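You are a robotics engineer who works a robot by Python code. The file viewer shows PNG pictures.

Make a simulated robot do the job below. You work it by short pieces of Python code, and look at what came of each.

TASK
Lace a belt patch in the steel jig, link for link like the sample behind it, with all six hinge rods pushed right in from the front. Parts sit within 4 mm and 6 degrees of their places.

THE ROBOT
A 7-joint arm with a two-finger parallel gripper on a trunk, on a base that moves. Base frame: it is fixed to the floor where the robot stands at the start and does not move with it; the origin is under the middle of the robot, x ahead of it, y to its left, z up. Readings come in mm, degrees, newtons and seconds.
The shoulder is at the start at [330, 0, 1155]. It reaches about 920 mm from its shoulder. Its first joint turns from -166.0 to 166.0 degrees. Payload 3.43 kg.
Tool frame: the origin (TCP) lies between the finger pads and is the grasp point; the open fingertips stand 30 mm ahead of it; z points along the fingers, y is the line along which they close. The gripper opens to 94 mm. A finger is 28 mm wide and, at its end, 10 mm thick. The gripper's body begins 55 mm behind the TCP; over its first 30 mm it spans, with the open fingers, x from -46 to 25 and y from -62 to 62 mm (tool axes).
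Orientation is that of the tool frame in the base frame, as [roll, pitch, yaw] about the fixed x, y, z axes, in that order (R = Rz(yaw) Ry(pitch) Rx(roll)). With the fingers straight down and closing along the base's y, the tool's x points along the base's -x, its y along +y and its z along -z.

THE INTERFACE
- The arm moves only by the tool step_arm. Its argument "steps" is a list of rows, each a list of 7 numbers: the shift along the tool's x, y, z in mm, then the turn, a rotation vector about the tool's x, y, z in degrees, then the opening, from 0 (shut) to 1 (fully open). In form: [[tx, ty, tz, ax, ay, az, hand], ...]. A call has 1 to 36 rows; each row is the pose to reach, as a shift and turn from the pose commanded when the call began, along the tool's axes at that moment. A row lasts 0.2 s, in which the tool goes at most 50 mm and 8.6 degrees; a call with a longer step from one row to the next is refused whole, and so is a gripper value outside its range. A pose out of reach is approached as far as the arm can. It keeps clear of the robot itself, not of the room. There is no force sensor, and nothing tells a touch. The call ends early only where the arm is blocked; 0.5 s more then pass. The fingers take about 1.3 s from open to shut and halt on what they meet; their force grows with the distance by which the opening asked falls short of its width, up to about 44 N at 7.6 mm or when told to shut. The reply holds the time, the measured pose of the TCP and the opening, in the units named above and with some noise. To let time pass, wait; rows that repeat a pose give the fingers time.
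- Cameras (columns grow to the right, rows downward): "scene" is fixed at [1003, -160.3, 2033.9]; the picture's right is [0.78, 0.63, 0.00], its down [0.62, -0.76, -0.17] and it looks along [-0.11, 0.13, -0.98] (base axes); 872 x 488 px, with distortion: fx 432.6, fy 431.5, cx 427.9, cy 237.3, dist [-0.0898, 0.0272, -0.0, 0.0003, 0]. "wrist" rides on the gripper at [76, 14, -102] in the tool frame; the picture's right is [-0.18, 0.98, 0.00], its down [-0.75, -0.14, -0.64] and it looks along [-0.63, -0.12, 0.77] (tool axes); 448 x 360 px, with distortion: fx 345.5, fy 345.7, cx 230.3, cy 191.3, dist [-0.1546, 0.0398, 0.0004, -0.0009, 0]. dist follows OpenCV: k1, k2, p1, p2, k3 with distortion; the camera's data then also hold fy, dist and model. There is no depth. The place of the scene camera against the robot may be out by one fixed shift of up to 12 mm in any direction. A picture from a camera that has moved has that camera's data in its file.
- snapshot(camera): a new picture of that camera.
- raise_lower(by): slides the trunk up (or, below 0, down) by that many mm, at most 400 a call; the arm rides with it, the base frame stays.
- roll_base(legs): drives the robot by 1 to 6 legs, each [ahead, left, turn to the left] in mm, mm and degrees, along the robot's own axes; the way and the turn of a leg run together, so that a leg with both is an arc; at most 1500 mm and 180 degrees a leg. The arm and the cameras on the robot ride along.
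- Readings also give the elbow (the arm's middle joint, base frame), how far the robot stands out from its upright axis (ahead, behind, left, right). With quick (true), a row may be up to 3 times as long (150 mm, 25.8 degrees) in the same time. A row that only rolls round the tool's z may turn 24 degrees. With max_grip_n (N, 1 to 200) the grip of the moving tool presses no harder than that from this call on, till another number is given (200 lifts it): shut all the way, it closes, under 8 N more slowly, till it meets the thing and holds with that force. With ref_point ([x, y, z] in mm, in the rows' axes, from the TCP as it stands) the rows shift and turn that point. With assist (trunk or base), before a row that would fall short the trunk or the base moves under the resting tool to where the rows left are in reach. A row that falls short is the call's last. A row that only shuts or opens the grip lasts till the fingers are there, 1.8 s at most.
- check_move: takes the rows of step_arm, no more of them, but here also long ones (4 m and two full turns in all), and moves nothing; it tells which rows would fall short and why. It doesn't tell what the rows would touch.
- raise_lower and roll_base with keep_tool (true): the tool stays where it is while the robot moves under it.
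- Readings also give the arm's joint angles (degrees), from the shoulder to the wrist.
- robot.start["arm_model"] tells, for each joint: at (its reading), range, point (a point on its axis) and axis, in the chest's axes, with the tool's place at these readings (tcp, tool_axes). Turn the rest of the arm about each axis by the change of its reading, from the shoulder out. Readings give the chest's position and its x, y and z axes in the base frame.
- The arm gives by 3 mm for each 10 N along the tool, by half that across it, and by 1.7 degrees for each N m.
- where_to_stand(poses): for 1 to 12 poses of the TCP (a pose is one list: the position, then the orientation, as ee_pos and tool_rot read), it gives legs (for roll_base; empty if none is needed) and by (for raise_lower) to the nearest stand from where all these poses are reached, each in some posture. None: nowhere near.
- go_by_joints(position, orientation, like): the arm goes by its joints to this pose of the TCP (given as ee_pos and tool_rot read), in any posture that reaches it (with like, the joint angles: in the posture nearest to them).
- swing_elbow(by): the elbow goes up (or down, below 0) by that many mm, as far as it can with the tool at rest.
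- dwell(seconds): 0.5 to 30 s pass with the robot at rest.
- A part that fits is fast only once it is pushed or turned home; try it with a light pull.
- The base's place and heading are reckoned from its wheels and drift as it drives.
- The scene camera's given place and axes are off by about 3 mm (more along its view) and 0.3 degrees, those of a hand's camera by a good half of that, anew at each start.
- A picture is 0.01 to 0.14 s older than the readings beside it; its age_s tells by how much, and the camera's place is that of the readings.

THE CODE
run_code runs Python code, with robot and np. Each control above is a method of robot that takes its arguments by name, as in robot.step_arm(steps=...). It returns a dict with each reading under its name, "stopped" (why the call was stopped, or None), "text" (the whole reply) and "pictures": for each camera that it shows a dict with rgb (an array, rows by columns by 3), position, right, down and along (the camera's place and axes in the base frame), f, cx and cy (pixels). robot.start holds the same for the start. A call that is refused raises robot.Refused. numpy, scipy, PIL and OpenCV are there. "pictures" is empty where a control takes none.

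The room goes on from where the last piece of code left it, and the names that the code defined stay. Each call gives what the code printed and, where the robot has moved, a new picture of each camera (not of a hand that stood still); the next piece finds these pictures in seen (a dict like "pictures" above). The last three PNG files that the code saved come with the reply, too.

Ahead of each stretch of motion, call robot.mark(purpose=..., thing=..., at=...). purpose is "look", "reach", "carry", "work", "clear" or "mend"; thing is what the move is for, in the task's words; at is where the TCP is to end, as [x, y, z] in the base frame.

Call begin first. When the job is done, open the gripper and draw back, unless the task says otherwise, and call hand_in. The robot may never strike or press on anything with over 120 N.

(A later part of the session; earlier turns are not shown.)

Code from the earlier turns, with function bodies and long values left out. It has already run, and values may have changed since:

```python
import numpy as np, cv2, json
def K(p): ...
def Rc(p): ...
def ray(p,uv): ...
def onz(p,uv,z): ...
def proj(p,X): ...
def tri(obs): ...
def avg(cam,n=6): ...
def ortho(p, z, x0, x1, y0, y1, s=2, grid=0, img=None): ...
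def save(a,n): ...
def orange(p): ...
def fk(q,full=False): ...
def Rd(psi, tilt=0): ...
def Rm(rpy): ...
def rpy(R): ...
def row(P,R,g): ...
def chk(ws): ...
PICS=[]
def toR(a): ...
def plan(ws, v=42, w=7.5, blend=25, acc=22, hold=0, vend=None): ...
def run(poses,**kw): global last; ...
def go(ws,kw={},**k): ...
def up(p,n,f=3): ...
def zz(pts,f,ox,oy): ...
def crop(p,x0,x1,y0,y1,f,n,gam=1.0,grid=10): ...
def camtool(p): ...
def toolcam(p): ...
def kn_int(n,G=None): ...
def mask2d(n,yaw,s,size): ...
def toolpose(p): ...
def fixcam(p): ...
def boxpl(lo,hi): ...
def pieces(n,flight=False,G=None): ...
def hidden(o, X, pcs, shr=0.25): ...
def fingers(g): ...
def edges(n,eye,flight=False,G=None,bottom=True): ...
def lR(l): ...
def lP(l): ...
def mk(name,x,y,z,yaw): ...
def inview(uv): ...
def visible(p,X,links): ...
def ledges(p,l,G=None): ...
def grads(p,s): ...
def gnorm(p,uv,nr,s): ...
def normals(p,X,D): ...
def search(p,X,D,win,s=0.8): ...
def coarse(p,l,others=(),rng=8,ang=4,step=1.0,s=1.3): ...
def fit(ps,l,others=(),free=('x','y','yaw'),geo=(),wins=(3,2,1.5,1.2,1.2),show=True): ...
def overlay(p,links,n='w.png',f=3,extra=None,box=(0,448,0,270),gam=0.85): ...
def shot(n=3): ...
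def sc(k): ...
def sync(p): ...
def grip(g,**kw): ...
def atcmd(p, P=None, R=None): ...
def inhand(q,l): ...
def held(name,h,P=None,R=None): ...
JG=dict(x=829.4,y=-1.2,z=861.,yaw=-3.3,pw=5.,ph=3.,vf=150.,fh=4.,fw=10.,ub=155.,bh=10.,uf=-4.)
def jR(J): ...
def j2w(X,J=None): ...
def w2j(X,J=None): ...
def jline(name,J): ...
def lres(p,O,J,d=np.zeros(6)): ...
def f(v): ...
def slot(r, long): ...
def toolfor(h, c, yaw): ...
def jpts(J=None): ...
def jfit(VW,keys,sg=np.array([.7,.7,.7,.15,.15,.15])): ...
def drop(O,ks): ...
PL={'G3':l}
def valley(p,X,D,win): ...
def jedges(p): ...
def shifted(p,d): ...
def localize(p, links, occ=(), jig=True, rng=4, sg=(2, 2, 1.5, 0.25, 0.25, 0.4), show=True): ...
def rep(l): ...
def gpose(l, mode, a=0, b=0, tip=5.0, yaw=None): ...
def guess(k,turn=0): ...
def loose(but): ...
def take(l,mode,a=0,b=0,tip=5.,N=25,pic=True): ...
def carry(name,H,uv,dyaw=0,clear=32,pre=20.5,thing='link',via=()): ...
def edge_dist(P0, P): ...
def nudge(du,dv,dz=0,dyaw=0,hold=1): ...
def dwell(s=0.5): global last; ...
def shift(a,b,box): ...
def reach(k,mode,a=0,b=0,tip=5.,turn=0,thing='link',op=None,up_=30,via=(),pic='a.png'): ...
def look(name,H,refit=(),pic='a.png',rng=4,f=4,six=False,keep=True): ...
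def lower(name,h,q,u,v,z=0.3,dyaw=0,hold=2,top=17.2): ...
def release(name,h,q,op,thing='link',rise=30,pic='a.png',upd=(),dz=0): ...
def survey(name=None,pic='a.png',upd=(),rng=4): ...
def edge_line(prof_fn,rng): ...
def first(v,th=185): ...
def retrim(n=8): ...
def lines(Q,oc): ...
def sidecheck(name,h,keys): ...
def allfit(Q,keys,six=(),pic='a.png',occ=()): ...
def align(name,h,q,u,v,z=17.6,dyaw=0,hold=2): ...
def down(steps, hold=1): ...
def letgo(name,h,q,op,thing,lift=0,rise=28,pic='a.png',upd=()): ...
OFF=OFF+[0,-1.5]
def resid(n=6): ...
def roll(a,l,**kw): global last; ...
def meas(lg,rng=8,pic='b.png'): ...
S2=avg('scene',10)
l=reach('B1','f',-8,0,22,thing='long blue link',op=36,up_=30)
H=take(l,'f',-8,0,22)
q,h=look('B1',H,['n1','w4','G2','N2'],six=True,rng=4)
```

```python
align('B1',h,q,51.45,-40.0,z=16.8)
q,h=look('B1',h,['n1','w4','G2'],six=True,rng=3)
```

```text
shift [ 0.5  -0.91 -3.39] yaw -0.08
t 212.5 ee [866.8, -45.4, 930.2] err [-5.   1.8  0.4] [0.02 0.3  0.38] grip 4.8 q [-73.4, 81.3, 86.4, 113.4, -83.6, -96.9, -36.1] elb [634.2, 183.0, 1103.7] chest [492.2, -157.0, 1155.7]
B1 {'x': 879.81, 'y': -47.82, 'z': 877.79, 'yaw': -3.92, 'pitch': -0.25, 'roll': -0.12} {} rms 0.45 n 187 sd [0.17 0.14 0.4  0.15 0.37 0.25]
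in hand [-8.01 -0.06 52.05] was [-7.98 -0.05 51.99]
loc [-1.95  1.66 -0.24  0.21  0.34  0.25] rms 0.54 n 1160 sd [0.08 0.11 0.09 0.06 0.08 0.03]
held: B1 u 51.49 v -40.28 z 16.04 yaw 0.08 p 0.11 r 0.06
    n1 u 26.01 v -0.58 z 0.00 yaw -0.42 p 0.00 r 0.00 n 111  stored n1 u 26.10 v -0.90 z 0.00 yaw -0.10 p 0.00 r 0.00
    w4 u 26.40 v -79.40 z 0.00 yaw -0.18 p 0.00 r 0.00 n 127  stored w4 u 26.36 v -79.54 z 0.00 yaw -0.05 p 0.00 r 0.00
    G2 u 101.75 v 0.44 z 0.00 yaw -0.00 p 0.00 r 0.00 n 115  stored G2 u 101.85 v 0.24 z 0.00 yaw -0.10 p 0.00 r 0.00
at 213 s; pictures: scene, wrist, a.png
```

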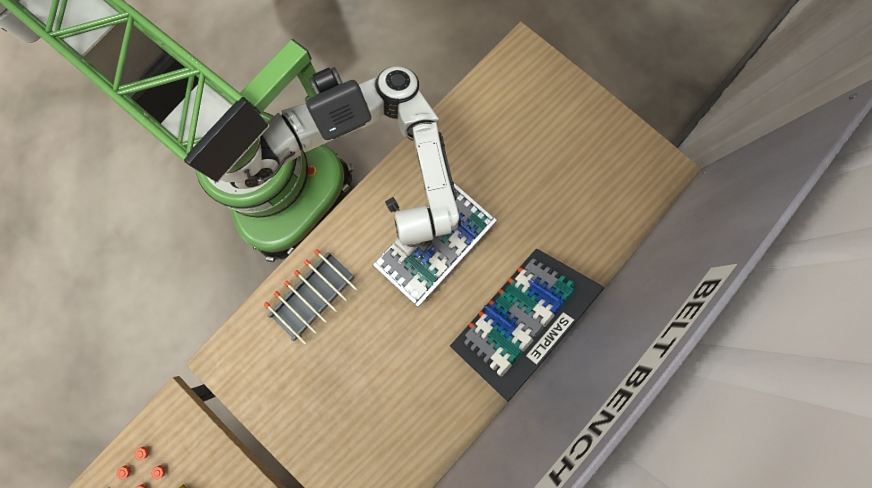

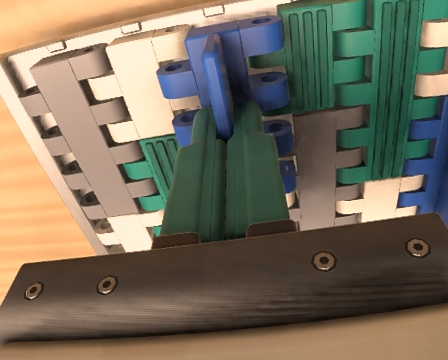

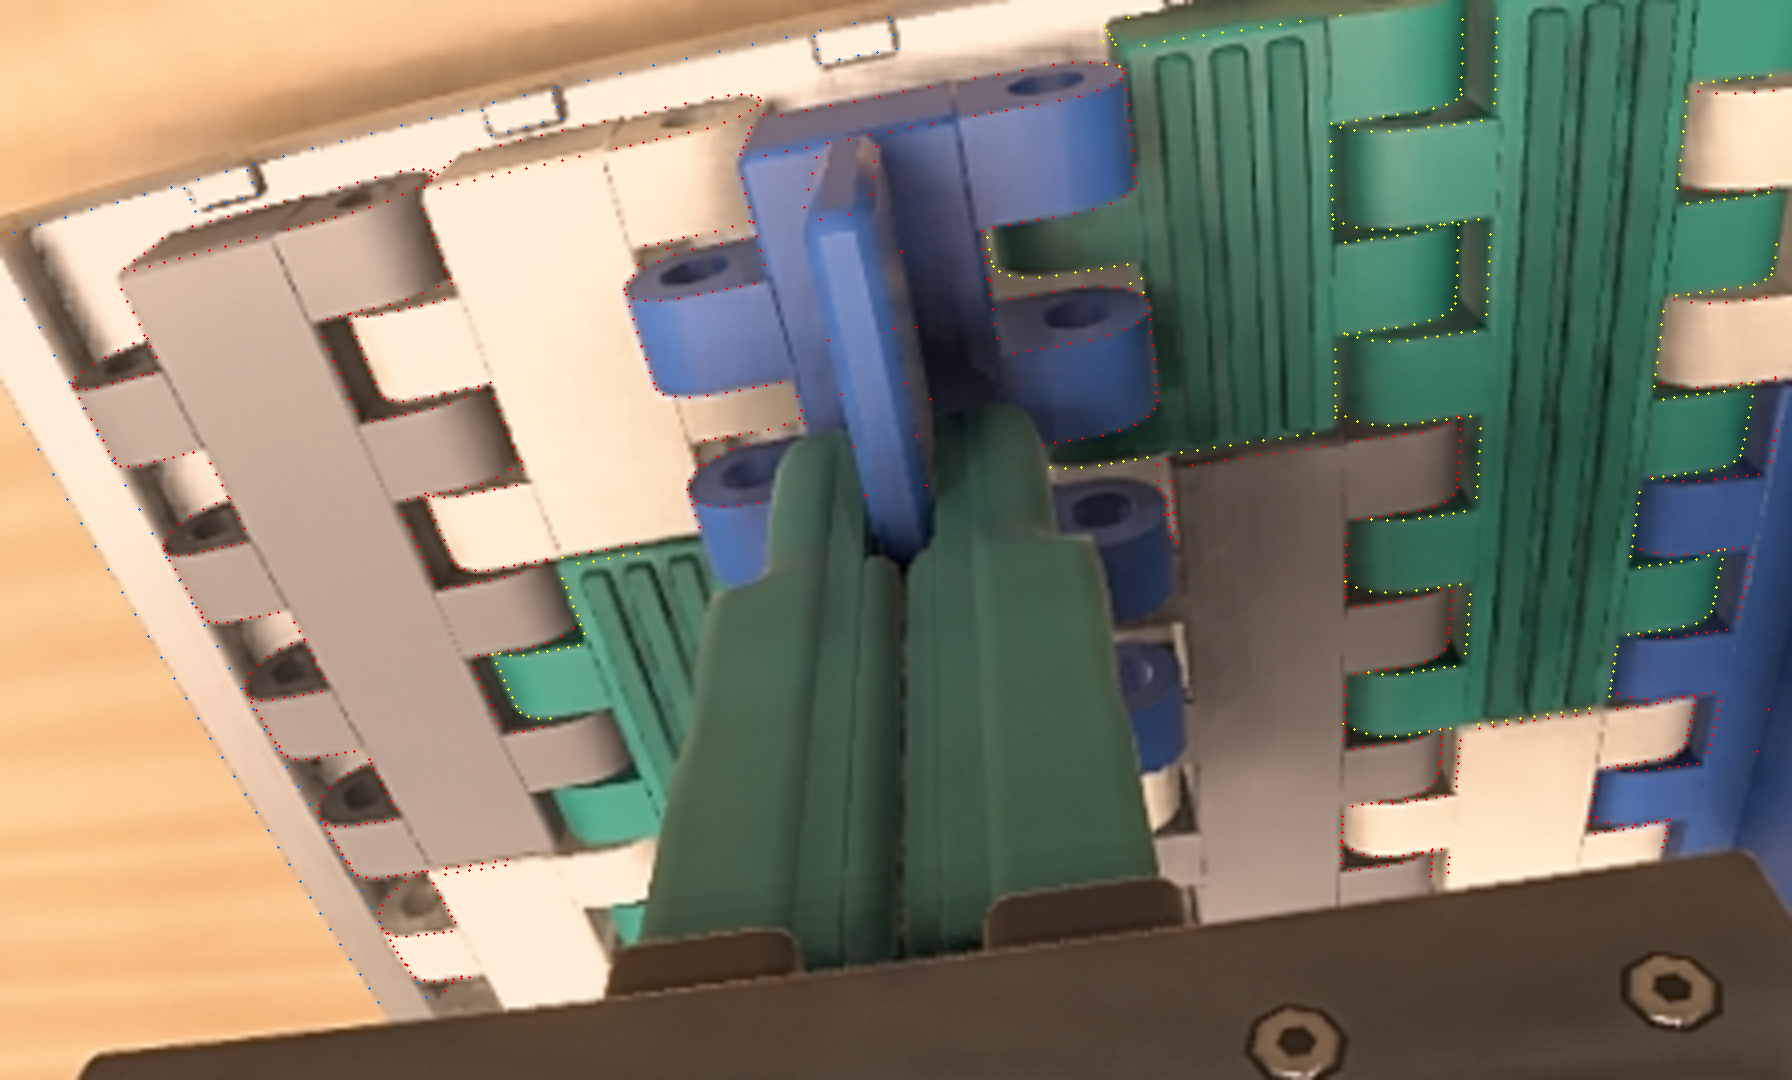

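```python
down([(0.05,.05,-1.2),(0.1,.1,-3.5),(0.1,.15,-6.2),(0.1,.15,-9),(0.1,.15,-11.2),(0.1,.15,-12.2)],hold=2)
q,h2=look('B1',h,['n1','w4','G2'],six=True,rng=3)
```

```text
t 214.2 ee [868.0, -45.2, 919.7] err [-3.9  1.9  2.1] [0.02 0.3  0.38] grip 4.8 q [-73.5, 80.4, 87.4, 113.1, -82.3, -96.4, -35.8] elb [633.3, 185.6, 1095.2] chest [492.2, -157.0, 1155.7]
B1 {'x': 879.68, 'y': -47.76, 'z': 865.53, 'yaw': -4.0, 'pitch': 0.25, 'roll': -0.27} {} rms 0.49 n 161 sd [0.24 0.16 0.5  0.19 0.6  0.29]
in hand [-7.78 -0.16 52.1 ] was [-8.01 -0.06 52.05]
loc [-1.35  1.82  0.71  0.07  0.3   0.2 ] rms 0.55 n 1035 sd [0.07 0.09 0.09 0.06 0.09 0.04]
held: B1 u 51.99 v -40.16 z 4.74 yaw -0.05 p 0.55 r -0.22
    n1 u 26.11 v -1.09 z 0.00 yaw -0.43 p 0.00 r 0.00 n 122  stored n1 u 26.10 v -0.90 z 0.00 yaw -0.10 p 0.00 r 0.00
    w4 u 26.42 v -79.46 z 0.00 yaw -0.26 p 0.00 r 0.00 n 134  stored w4 u 26.36 v -79.54 z 0.00 yaw -0.05 p 0.00 r 0.00
    G2 u 101.72 v 0.31 z 0.00 yaw -0.08 p 0.00 r 0.00 n 102  stored G2 u 101.85 v 0.24 z 0.00 yaw -0.10 p 0.00 r 0.00
at 214 s; pictures: scene, wrist, a.png
```

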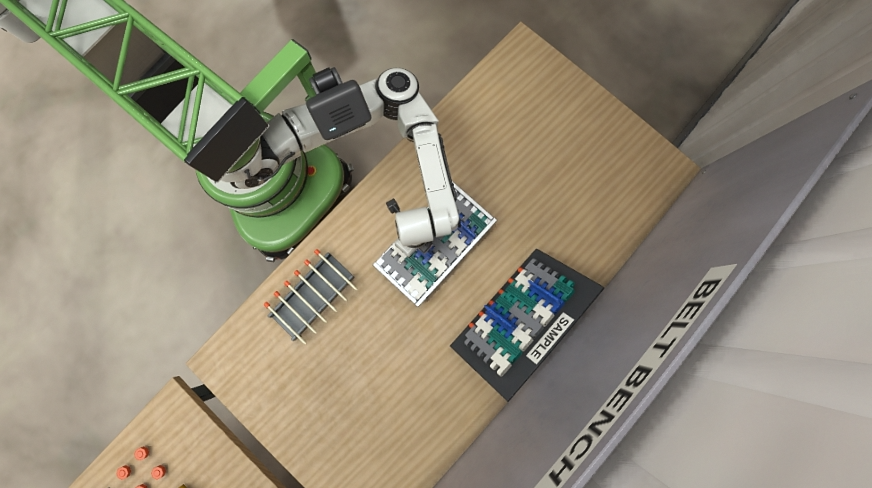

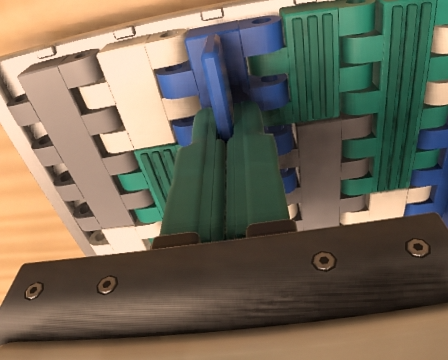

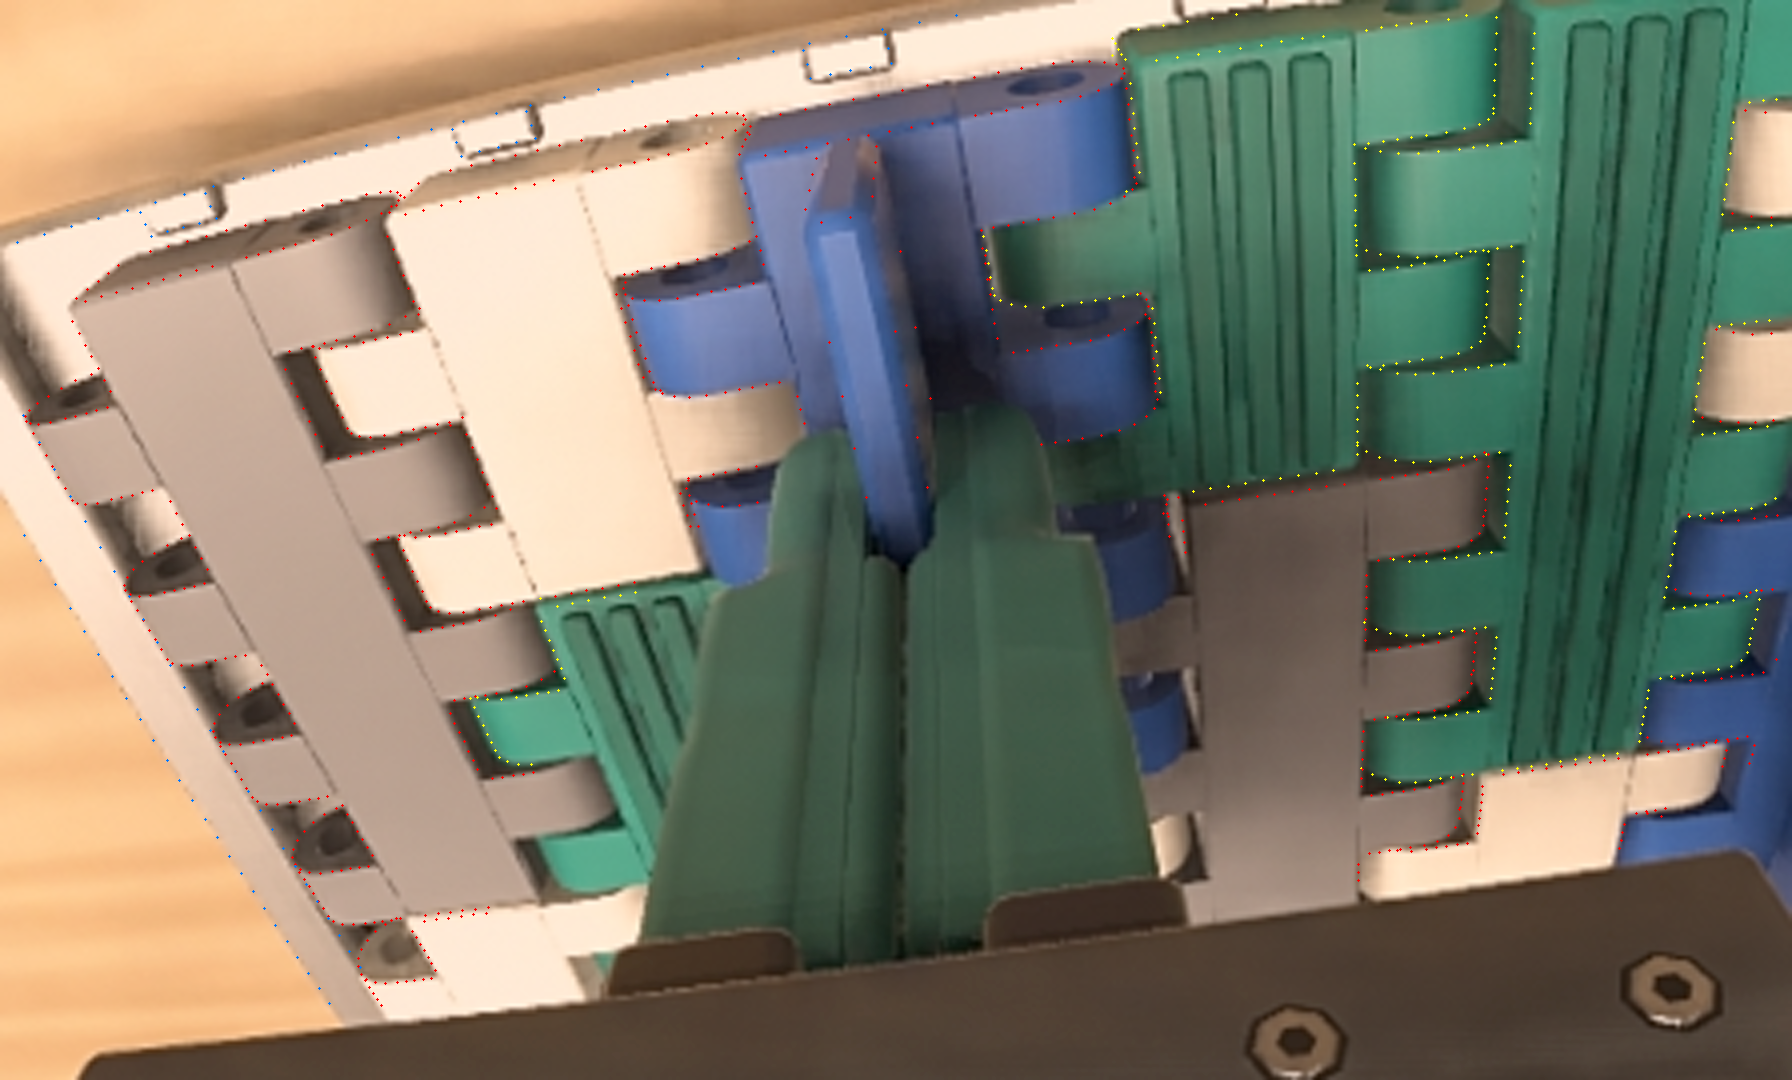

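```python
down([(0,0,-1.2),(0,0,-2.9),(0,0,-4.1),(0,0,-4.5)],hold=2)
q,h2=look('B1',h,['n1','w4','G2'],six=True,rng=3)
```

```text
t 215.5 ee [868.3, -45.3, 914.6] err [-3.6  1.8  1.5] [0.02 0.3  0.38] grip 4.8 q [-73.6, 80.0, 87.9, 113.1, -81.8, -96.1, -35.7] elb [628.3, 184.3, 1093.3] chest [492.2, -157.0, 1155.7]
B1 {'x': 879.78, 'y': -47.7, 'z': 860.98, 'yaw': -3.93, 'pitch': 0.11, 'roll': -0.26} {} rms 0.53 n 154 sd [0.24 0.17 0.56 0.22 0.68 0.31]
in hand [-7.88 -0.1  52.16] was [-8.01 -0.06 52.05]
loc [-1.58  1.7   0.51  0.05  0.29  0.17] rms 0.54 n 1008 sd [0.06 0.08 0.08 0.06 0.09 0.04]
held: B1 u 51.88 v -40.25 z -0.01 yaw -0.01 p 0.40 r -0.23
    n1 u 26.12 v -1.00 z 0.00 yaw -0.59 p 0.00 r 0.00 n 133  stored n1 u 26.10 v -0.90 z 0.00 yaw -0.10 p 0.00 r 0.00
    w4 u 26.39 v -79.63 z 0.00 yaw -0.06 p 0.00 r 0.00 n 141  stored w4 u 26.36 v -79.54 z 0.00 yaw -0.05 p 0.00 r 0.00
    G2 u 101.79 v 0.31 z 0.00 yaw 0.07 p 0.00 r 0.00 n 95  stored G2 u 101.85 v 0.24 z 0.00 yaw -0.10 p 0.00 r 0.00
at 216 s; pictures: scene, wrist, a.png
```

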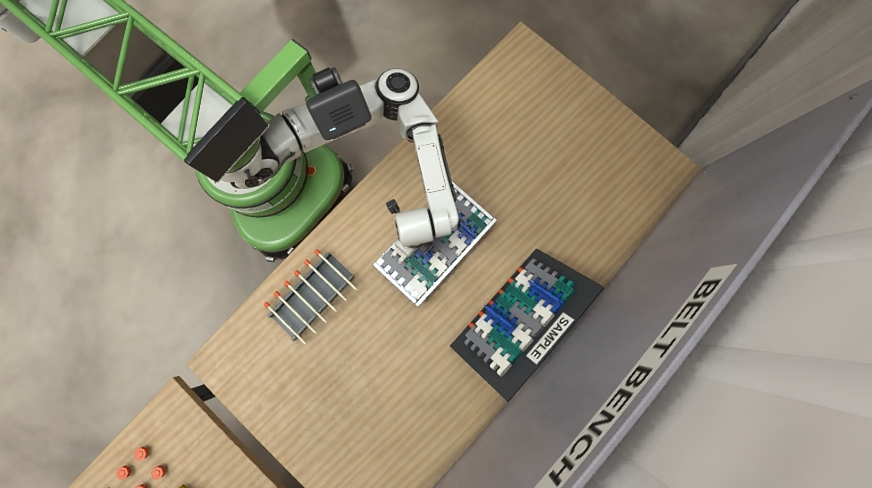

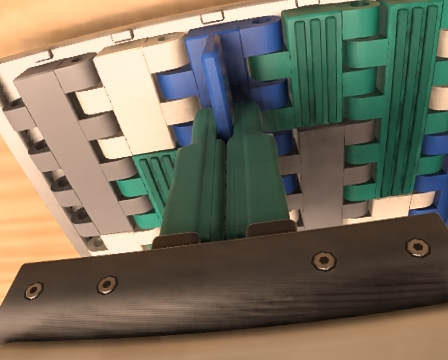

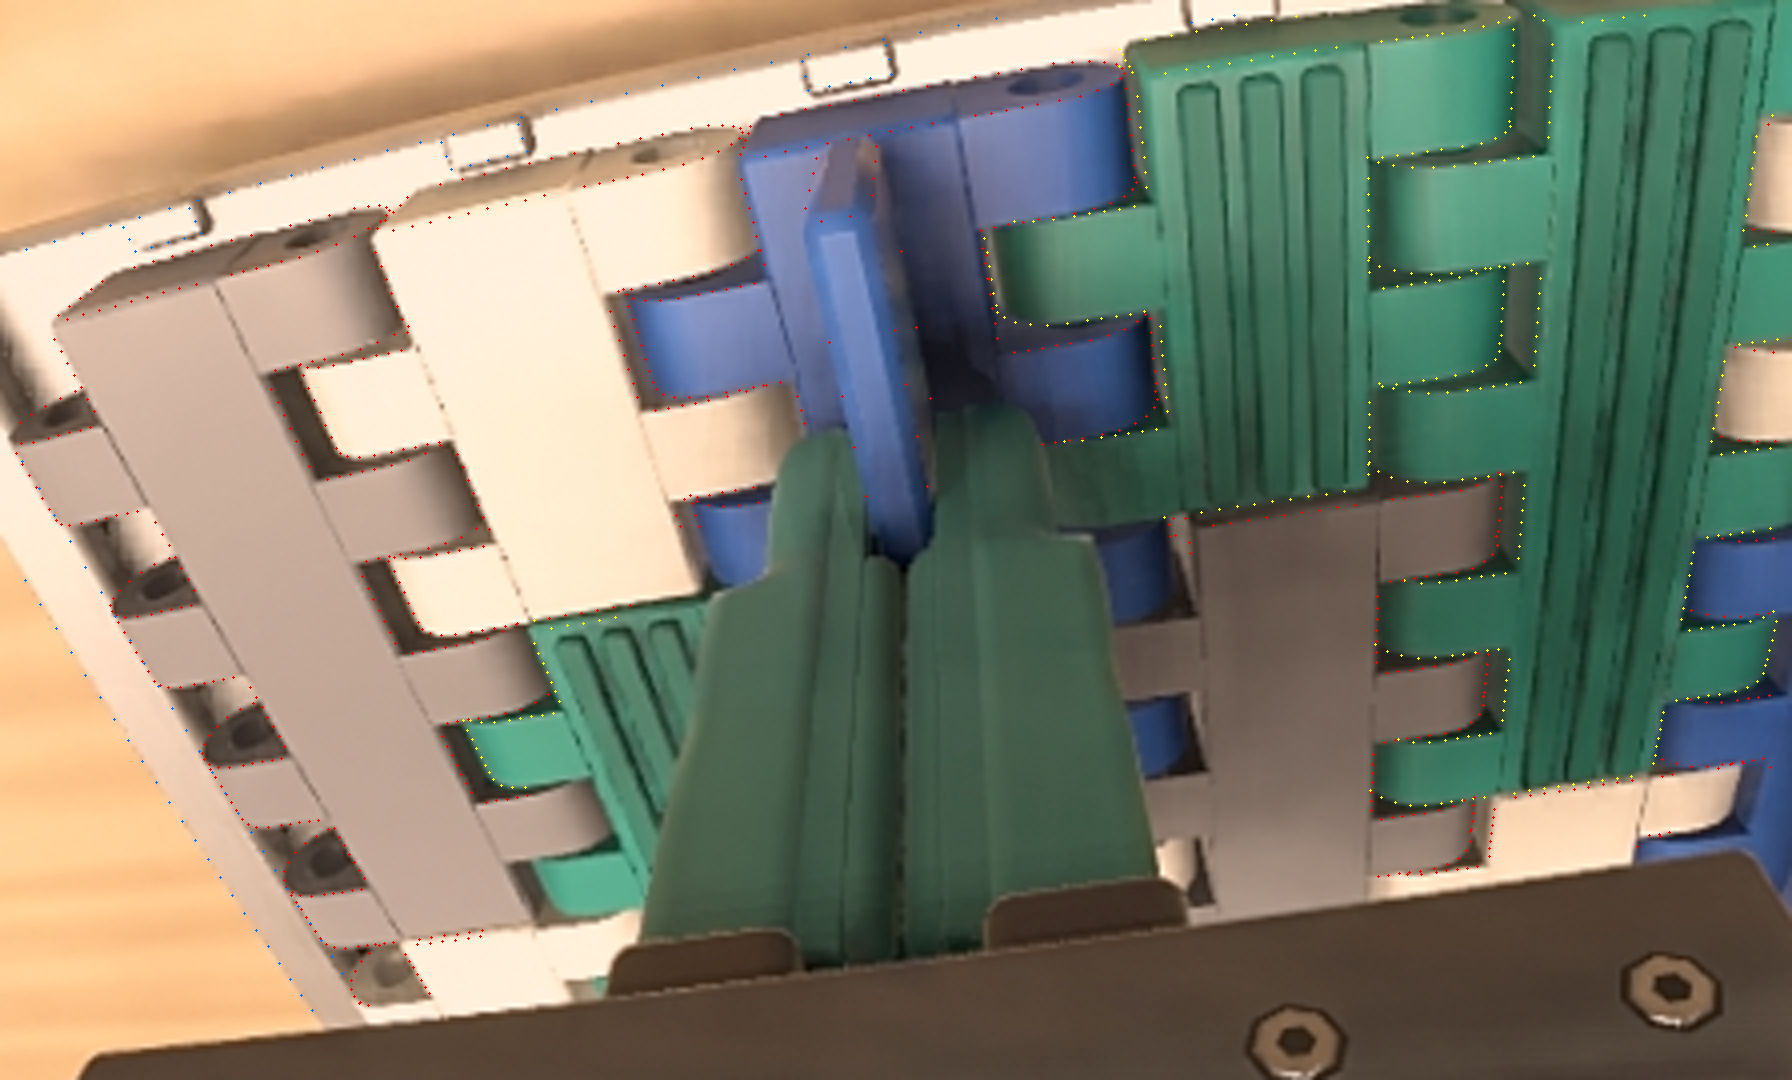

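```python
q=letgo('B1',h2,q,30,'long blue link',rise=45)
QS=q
```

```text
t 217.9 ee [868.2, -45.8, 959.7] err [-3.7  1.3  1.6] [-0.08  0.31  0.48] grip 30.0 q [-72.7, 80.8, 81.5, 113.4, -85.1, -101.6, -36.4] elb [637.0, 181.6, 1103.4] chest [491.9, -157.3, 1156.2]
loc [-2.07  2.36  0.54 -0.07  0.26  0.17] rms 0.58 n 1241 sd [0.13 0.18 0.13 0.08 0.1  0.04]
    w2 u 27.55 v 80.02 z 0.00 yaw -1.11 p 0.00 r 0.00 n 51 rms 0.27  stored w2 u 27.30 v 79.60 z 0.00 yaw 0.00 p 0.00 r 0.00
    N1 u 51.70 v 40.08 z 0.00 yaw -0.30 p 0.00 r 0.00 n 207 rms 0.50  stored N1 u 51.80 v 39.70 z 0.00 yaw -0.06 p 0.00 r 0.00
    n1 u 26.09 v -0.74 z 0.00 yaw -0.54 p 0.00 r 0.00 n 117 rms 0.53  stored n1 u 26.10 v -0.90 z 0.00 yaw -0.10 p 0.00 r 0.00
    G2 u 101.54 v -1.28 z 0.00 yaw -0.75 p 0.00 r 0.00 n 50 rms 0.38  stored G2 u 101.85 v 0.24 z 0.00 yaw -0.10 p 0.00 r 0.00
    w3 u 126.27 v 39.67 z 0.00 yaw -0.35 p 0.00 r 0.00 n 63 rms 0.24  stored w3 u 126.40 v 39.80 z 0.00 yaw -0.10 p 0.00 r 0.00
    B2 u 102.63 v 79.01 z 0.00 yaw -0.44 p 0.00 r 0.00 n 123 rms 0.40  stored B2 u 102.15 v 79.55 z 0.00 yaw -0.20 p 0.00 r 0.00
    w4 u 26.37 v -79.53 z 0.00 yaw -0.04 p 0.00 r 0.00 n 159 rms 0.41  stored w4 u 26.36 v -79.54 z 0.00 yaw -0.05 p 0.00 r 0.00
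    G1 u 51.74 v -119.47 z 0.00 yaw 0.41 p 0.00 r 0.00 n 245 rms 0.50  stored G1 u 51.72 v -119.43 z 0.00 yaw 0.20 p 0.00 r 0.00
    N2 u 101.42 v -79.94 z 0.00 yaw -0.16 p 0.00 r 0.00 n 99 rms 0.59  stored N2 u 101.50 v -79.80 z 0.00 yaw 0.04 p 0.00 r 0.00
    w1 u 126.65 v -40.22 z 0.00 yaw 0.53 p 0.00 r 0.00 n 74 rms 0.28  stored w1 u 126.77 v -40.40 z 0.00 yaw 0.34 p 0.00 r 0.00
    B1 u 51.90 v -39.80 z 0.00 yaw -0.19 p 0.00 r 0.00 n 258 rms 0.61  stored B1 u 51.88 v -40.25 z 0.00 yaw -0.01 p 0.00 r 0.00
      6dof B1 u 52.45 v -40.10 z -1.01 yaw -0.22 p -0.79 r -0.54
at 218 s; pictures: scene, wrist, a.png
```

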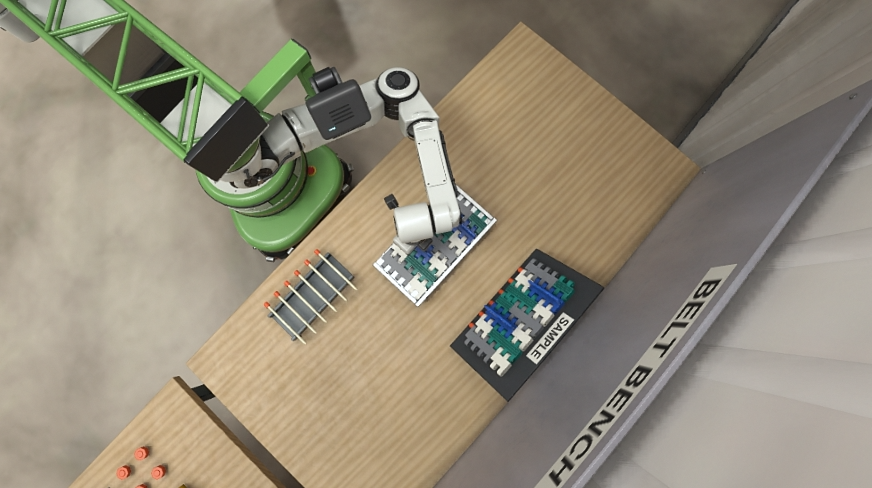

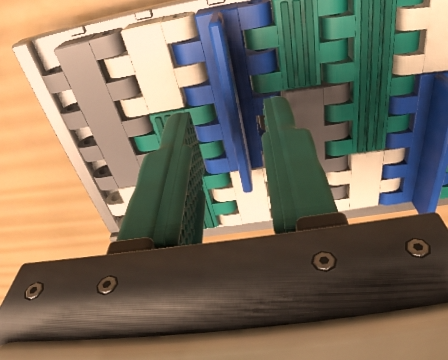

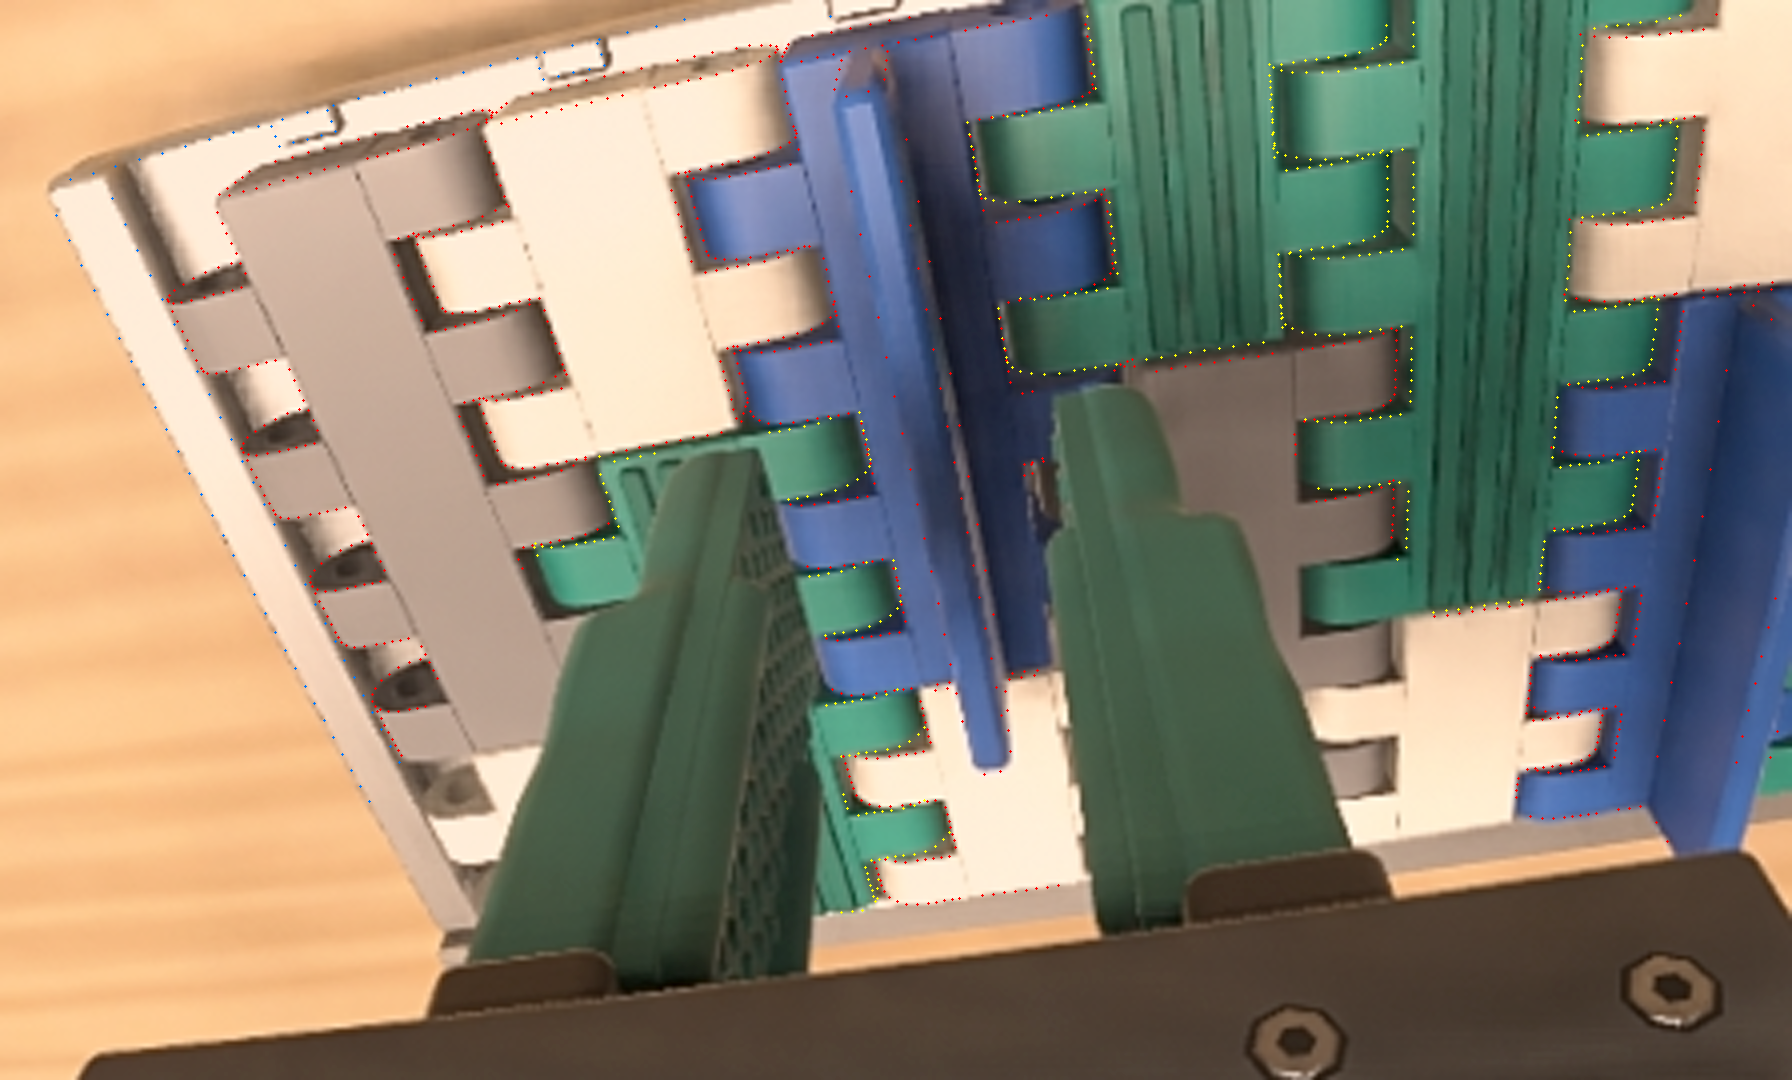

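```python
PL['B1']['x'],PL['B1']['y']=j2w([51.9,-40.1,0])[:2]; PL['B1']['yaw']=JG['yaw']
S3=avg('scene',10)
Sx=dict(S2); Sx['position']=np.array(S2['position'])+[OFF[0],OFF[1],0]
Sy=dict(S3); Sy['position']=np.array(S3['position'])+[OFF[0],OFF[1],0]
save(ortho(Sy,845,620,860,-480,-200,s=4,grid=20),'a.png')
save(ortho(Sx,870,800,1330,-220,200,s=2.2,grid=0),'b.png')
print(S2['position'])
```

```text
[1003.  -160.3 2033.9]
at 218 s; pictures: a.png, b.png
```

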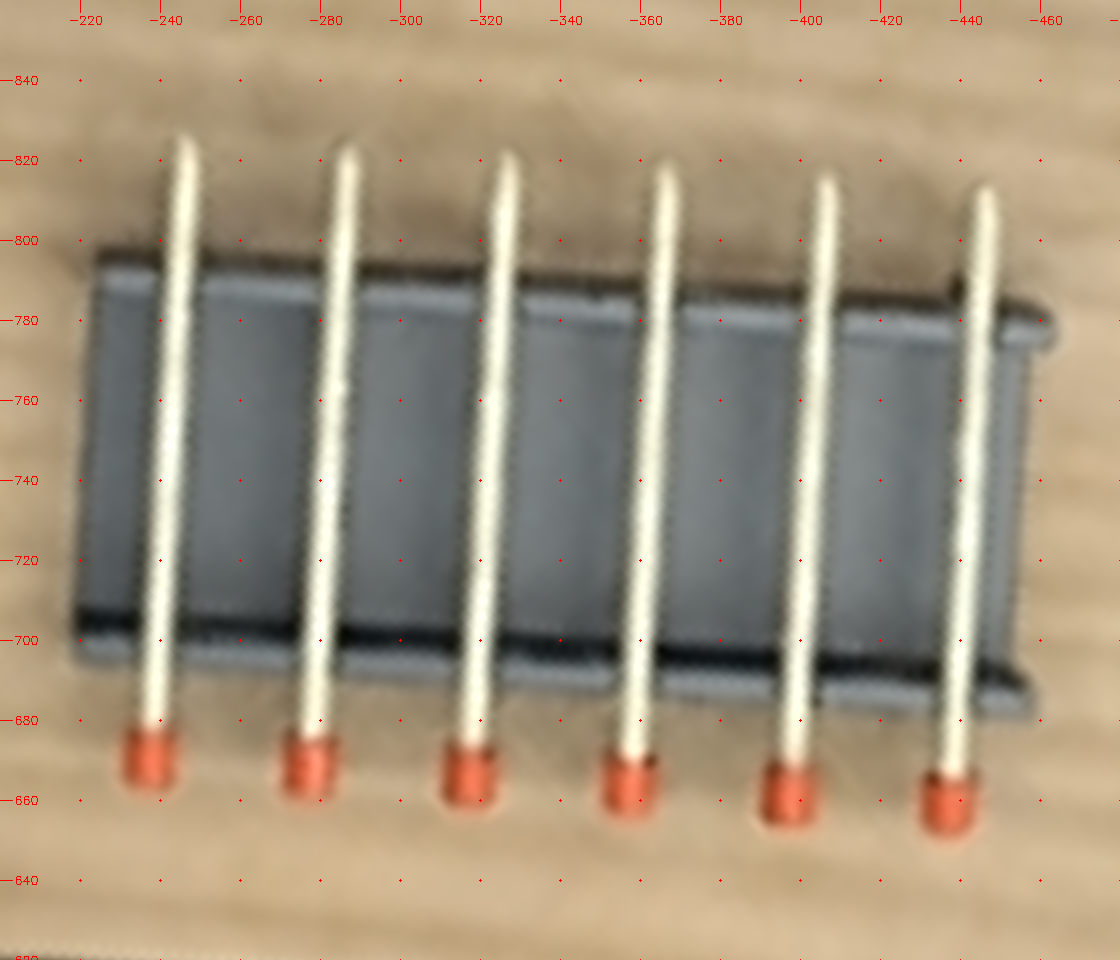

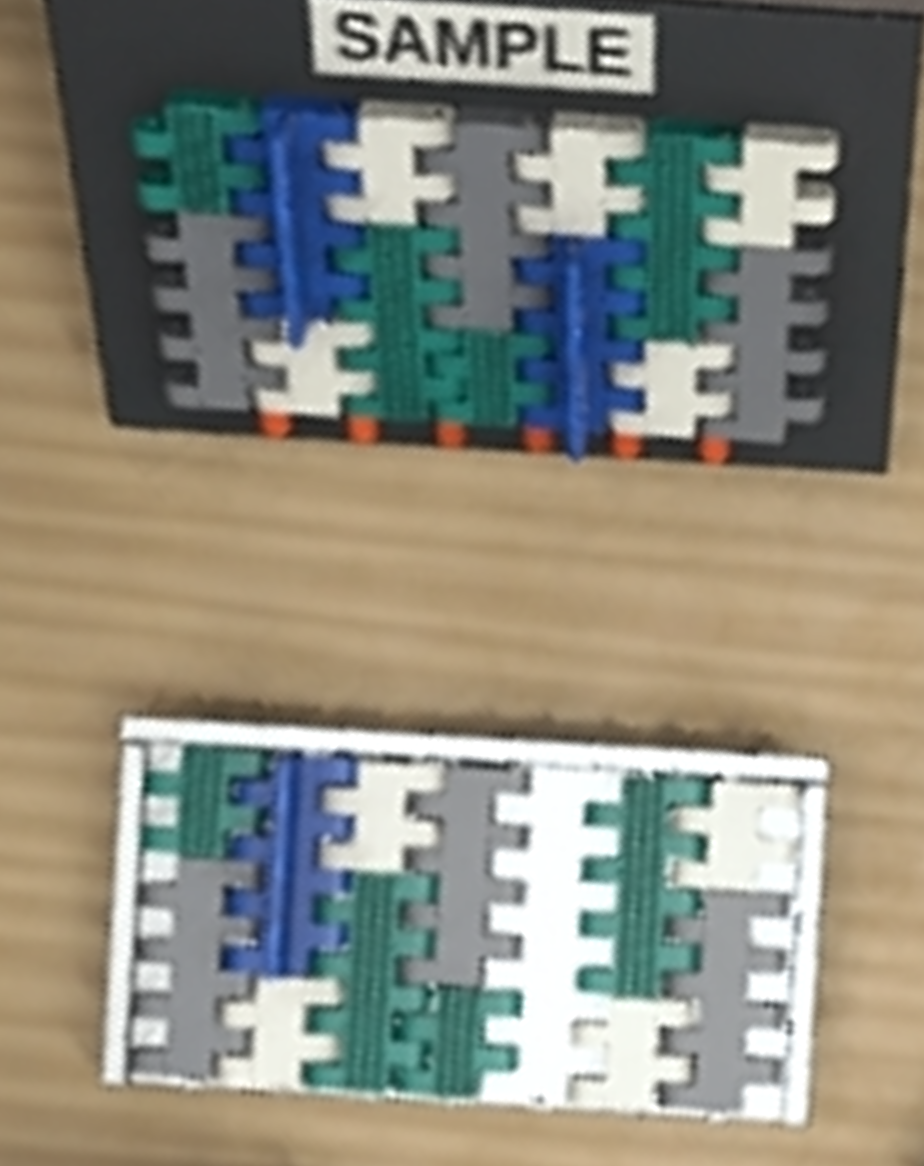

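```python
crop(PICS[67],0,100,195,300,9,'a.png',0.9,10)
crop(PICS[75],60,200,105,260,7,'b.png',0.7,10)
crop(PICS[63],0,60,25,85,10,'c.png',1.0,10)
```

```text
at 218 s; pictures: a.png, b.png, c.png
```

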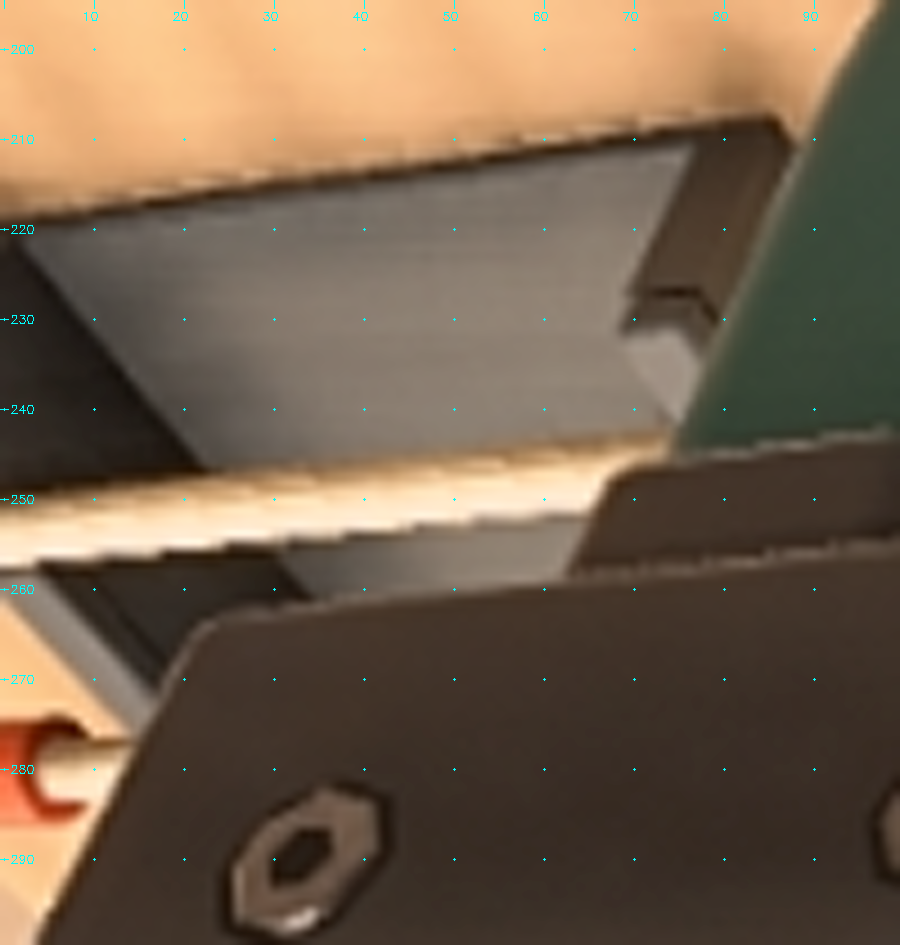

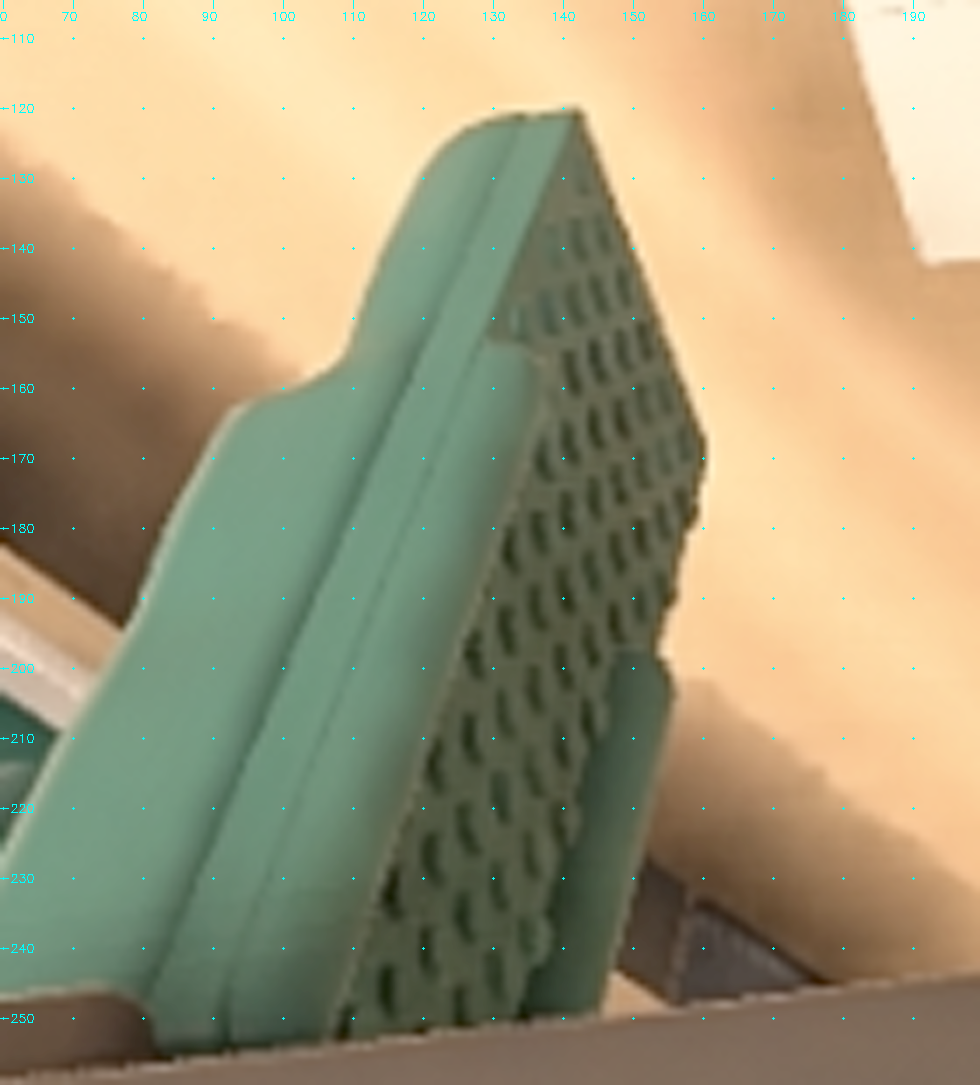

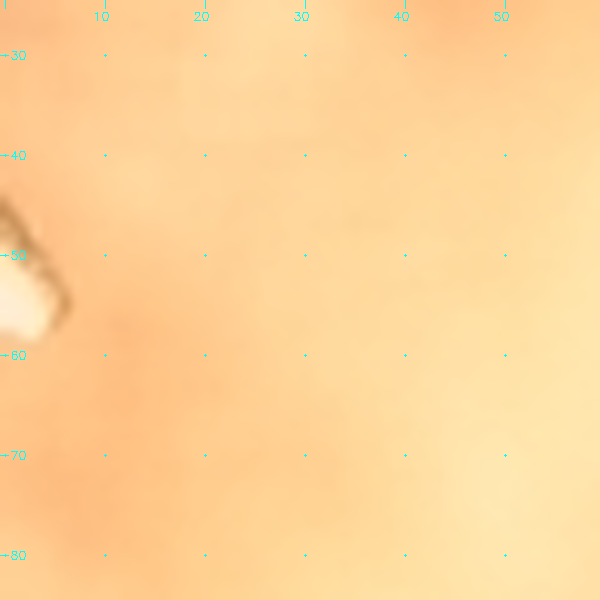

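```python
def off(p,d): return shifted(atcmd(p),np.r_[d,0,0,0])
a=off(PICS[67],[-1.3,2,0]); print(tri([(a,(5.3,280)),(Sy,proj(Sy,[675.5,-278,845])[0])]))
b=off(PICS[63],[-1.3,1.5,.5]); print(tri([(b,(5.3,56.8)),(Sy,proj(Sy,[826.5,-246.3,845])[0])]))
def tray(uv):
    q=atcmd(PICS[75],np.zeros(3),np.eye(3)); return q['position'],ray(q,uv)
def ony(uv,y):
    o,d=tray(uv); return o+d*((y-o[1])/d[:,1])[:,None]
print(ony([(142.3,120.2),(160.5,168),(129,153),(153.5,197)],-36.15))
o,d=tray([(110,155),(93,163),(78,194),(60,230),(122,126)]); print(o+d*((14-o[0])/d[:,0])[:,None])
print(robot.start['arm_model'])
```

```text
(array([ 672.37, -275.9 ,  841.63]), [array([3.1, 0.9]), array([-0. , -1.1])])
(array([ 836.9 , -242.95,  902.48]), [array([-3.9, -3.2]), array([0.3, 0.4])])
[[ 13.9  -36.15  29.32]
 [-12.04 -36.15  29.35]
 [ 13.7  -36.15   4.21]
 [-12.54 -36.15   8.96]]
[[ 14.   -43.95   4.72]
 [ 14.   -49.91   1.14]
 [ 14.   -49.5  -16.84]
 [ 14.   -49.53 -33.47]
 [ 14.   -45.02  27.28]]
{'at': [-0.85, 96.34, 73.32, 131.0, -105.82, -98.19, -132.28], 'range': [[-164.0, 164.0], [-66.0, 124.0], [-147.0, 147.0], [2.0, 147.0], [-164.0, 164.0], [-115.0, 115.0], [-172.0, 172.0]], 'point': [[-0.2, 0.0, 100.3], [-0.2, 0.0, 0.3], [110.4, 1.7, 12.6], [367.8, -30.5, 52.0], [325.5, -130.8, 77.2], [128.8, -251.4, 109.1], [128.8, -251.4, 39.1]], 'axis': [[0.0002, 0.0, -1.0], [0.0148, -0.9999, 0.0], [0.9938, 0.0147, 0.1106], [0.1101, -0.2854, -0.9521], [-0.6652, -0.7329, 0.1428], [-0.7405, 0.672, -0.0007], [0.0004, -0.0007, -1.0]], 'slides': [False, False, False, False, False, False, False], 'tcp': [128.9, -251.5, -95.9], 'tool_axes': [[-1.0, -0.0011, -0.0004], [-0.0011, 1.0, -0.0007], [0.0004, -0.0007, -1.0]]}
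at 218 s; pictures: none, as the robot has not moved
```

```python
TH=37.; CORN=np.array([-14,0,29.6])
def rodpose(Sh,yaw,back=2.0,up=0.0,th=None):
    R=Rd(yaw,TH if th is None else th); e=np.array([np.cos(np.radians(yaw)),np.sin(np.radians(yaw)),0])
    return np.array(Sh,float)-back*e+[0,0,up]-R@CORN,R
pts=[(677.5,-238.2),(675.5,-278),(673.2,-317.8),(671,-357.8),(668.5,-397.6),(666.3,-437.4)]
RK=[onz(Sy,proj(Sy,[x,y,845]),841.6)[0] for x,y in pts]; print(np.round(RK,1))
print(onz(b,(5.3,56.8),841.6), onz(Sy,proj(Sy,[826.5,-246.3,845]),841.6))
HV=[99.4,59.7,19.6,-20.1,-59.9,-99.5]
for a_ in (230,290,350):
    o_=np.array([a_,0,0]); print('back',a_)
    for k in (0,5):
        ws=[]
        P,R=rodpose(RK[0],-3.4); ws+=[(P+o_+[-10,0,40],R)]
        P,R=rodpose(RK[k],-3.4); ws+=[(P+o_+[-10,0,40],R),(P+o_,R),(P+o_+[-25,0,40],R)]
        for u in (-165,6): P,R=rodpose(j2w([u,HV[k],7.9]),JG['yaw']); ws.append((P+o_,R))
        chk(ws)
print(last['text'])
```

```text
[[ 676.5 -238.4  841.6]
 [ 674.5 -278.3  841.6]
 [ 672.2 -318.2  841.6]
 [ 670.  -358.3  841.6]
 [ 667.5 -398.2  841.6]
 [ 665.3 -438.2  841.6]]
[[ 819.56 -284.74  841.6 ]] [[ 825.96 -246.51  841.6 ]]
back 230
every row is in reach
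every row is in reach
back 290
every row is in reach
every row is in reach
back 350
every row is in reach
every row is in reach
time: 217.9
ee_pos: [868.2, -45.8, 959.7]
tool_rot: [-179.9, -0.3, 176.7]
grip_width: 30.0
joint angles: [-72.7, 80.8, 81.5, 113.4, -85.1, -101.6, -36.4]
elbow: [637.0, 181.6, 1103.4]
joints allow a turn about the tool's z of: [40.0, -130.0]
trunk travel left (down, up): [-349.0, 261.0]
robot x, y, heading: [163.4, -157.1, -0.2]
stands out: [798.0, 450.0, 418.0, 322.0]
chest position: [491.9, -157.3, 1156.2]
chest axes: [[1.0, -0.003, -0.0001], [0.003, 1.0, -0.0001], [0.0001, 0.0001, 1.0]]
at 218 s; pictures: scene, wrist
```

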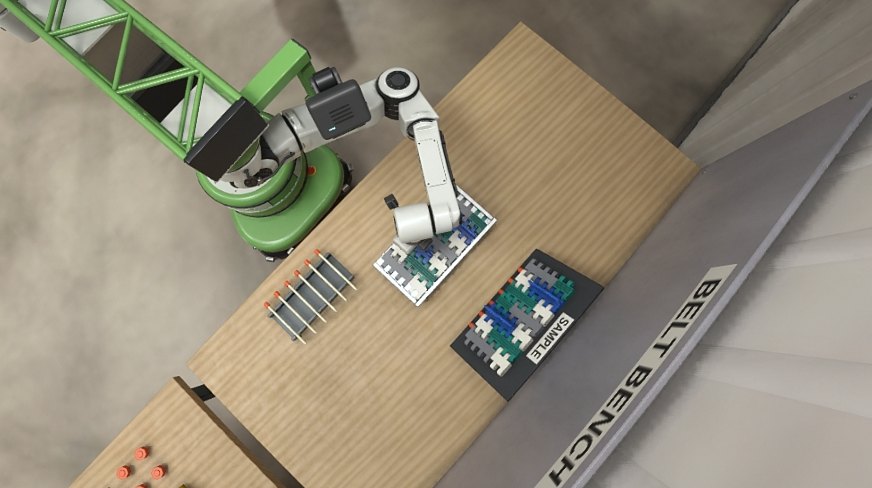

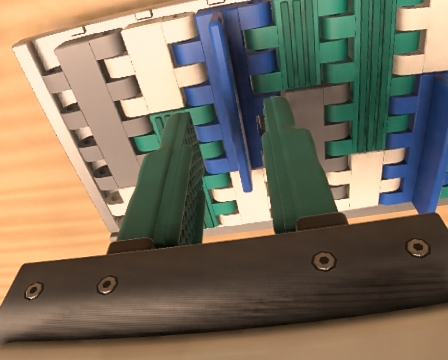

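```python
P,R=rodpose(RK[0],-3.4)
robot.mark(purpose='reach',thing='hinge rod',at=P.round().tolist())
roll(-260,0)
```

```text
time: 219.9
ee_pos: [605.5, -43.7, 960.1]
tool_rot: [-179.9, -0.3, 176.8]
grip_width: 30.0
joint angles: [-72.7, 80.8, 81.5, 113.4, -85.1, -101.6, -36.4]
elbow: [376.6, 184.1, 1101.9]
trunk travel left (down, up): [-352.0, 258.0]
robot x, y, heading: [-100.2, -158.1, -0.2]
stands out: [798.0, 450.0, 418.0, 322.0]
chest position: [230.7, -156.9, 1156.8]
chest axes: [[1.0, -0.0004, -0.0001], [0.0004, 1.0, -0.0001], [0.0001, 0.0001, 1.0]]
cmd [610.41 -45.91 958.32] 0.17333574409135571
at 220 s; pictures: scene, wrist
```

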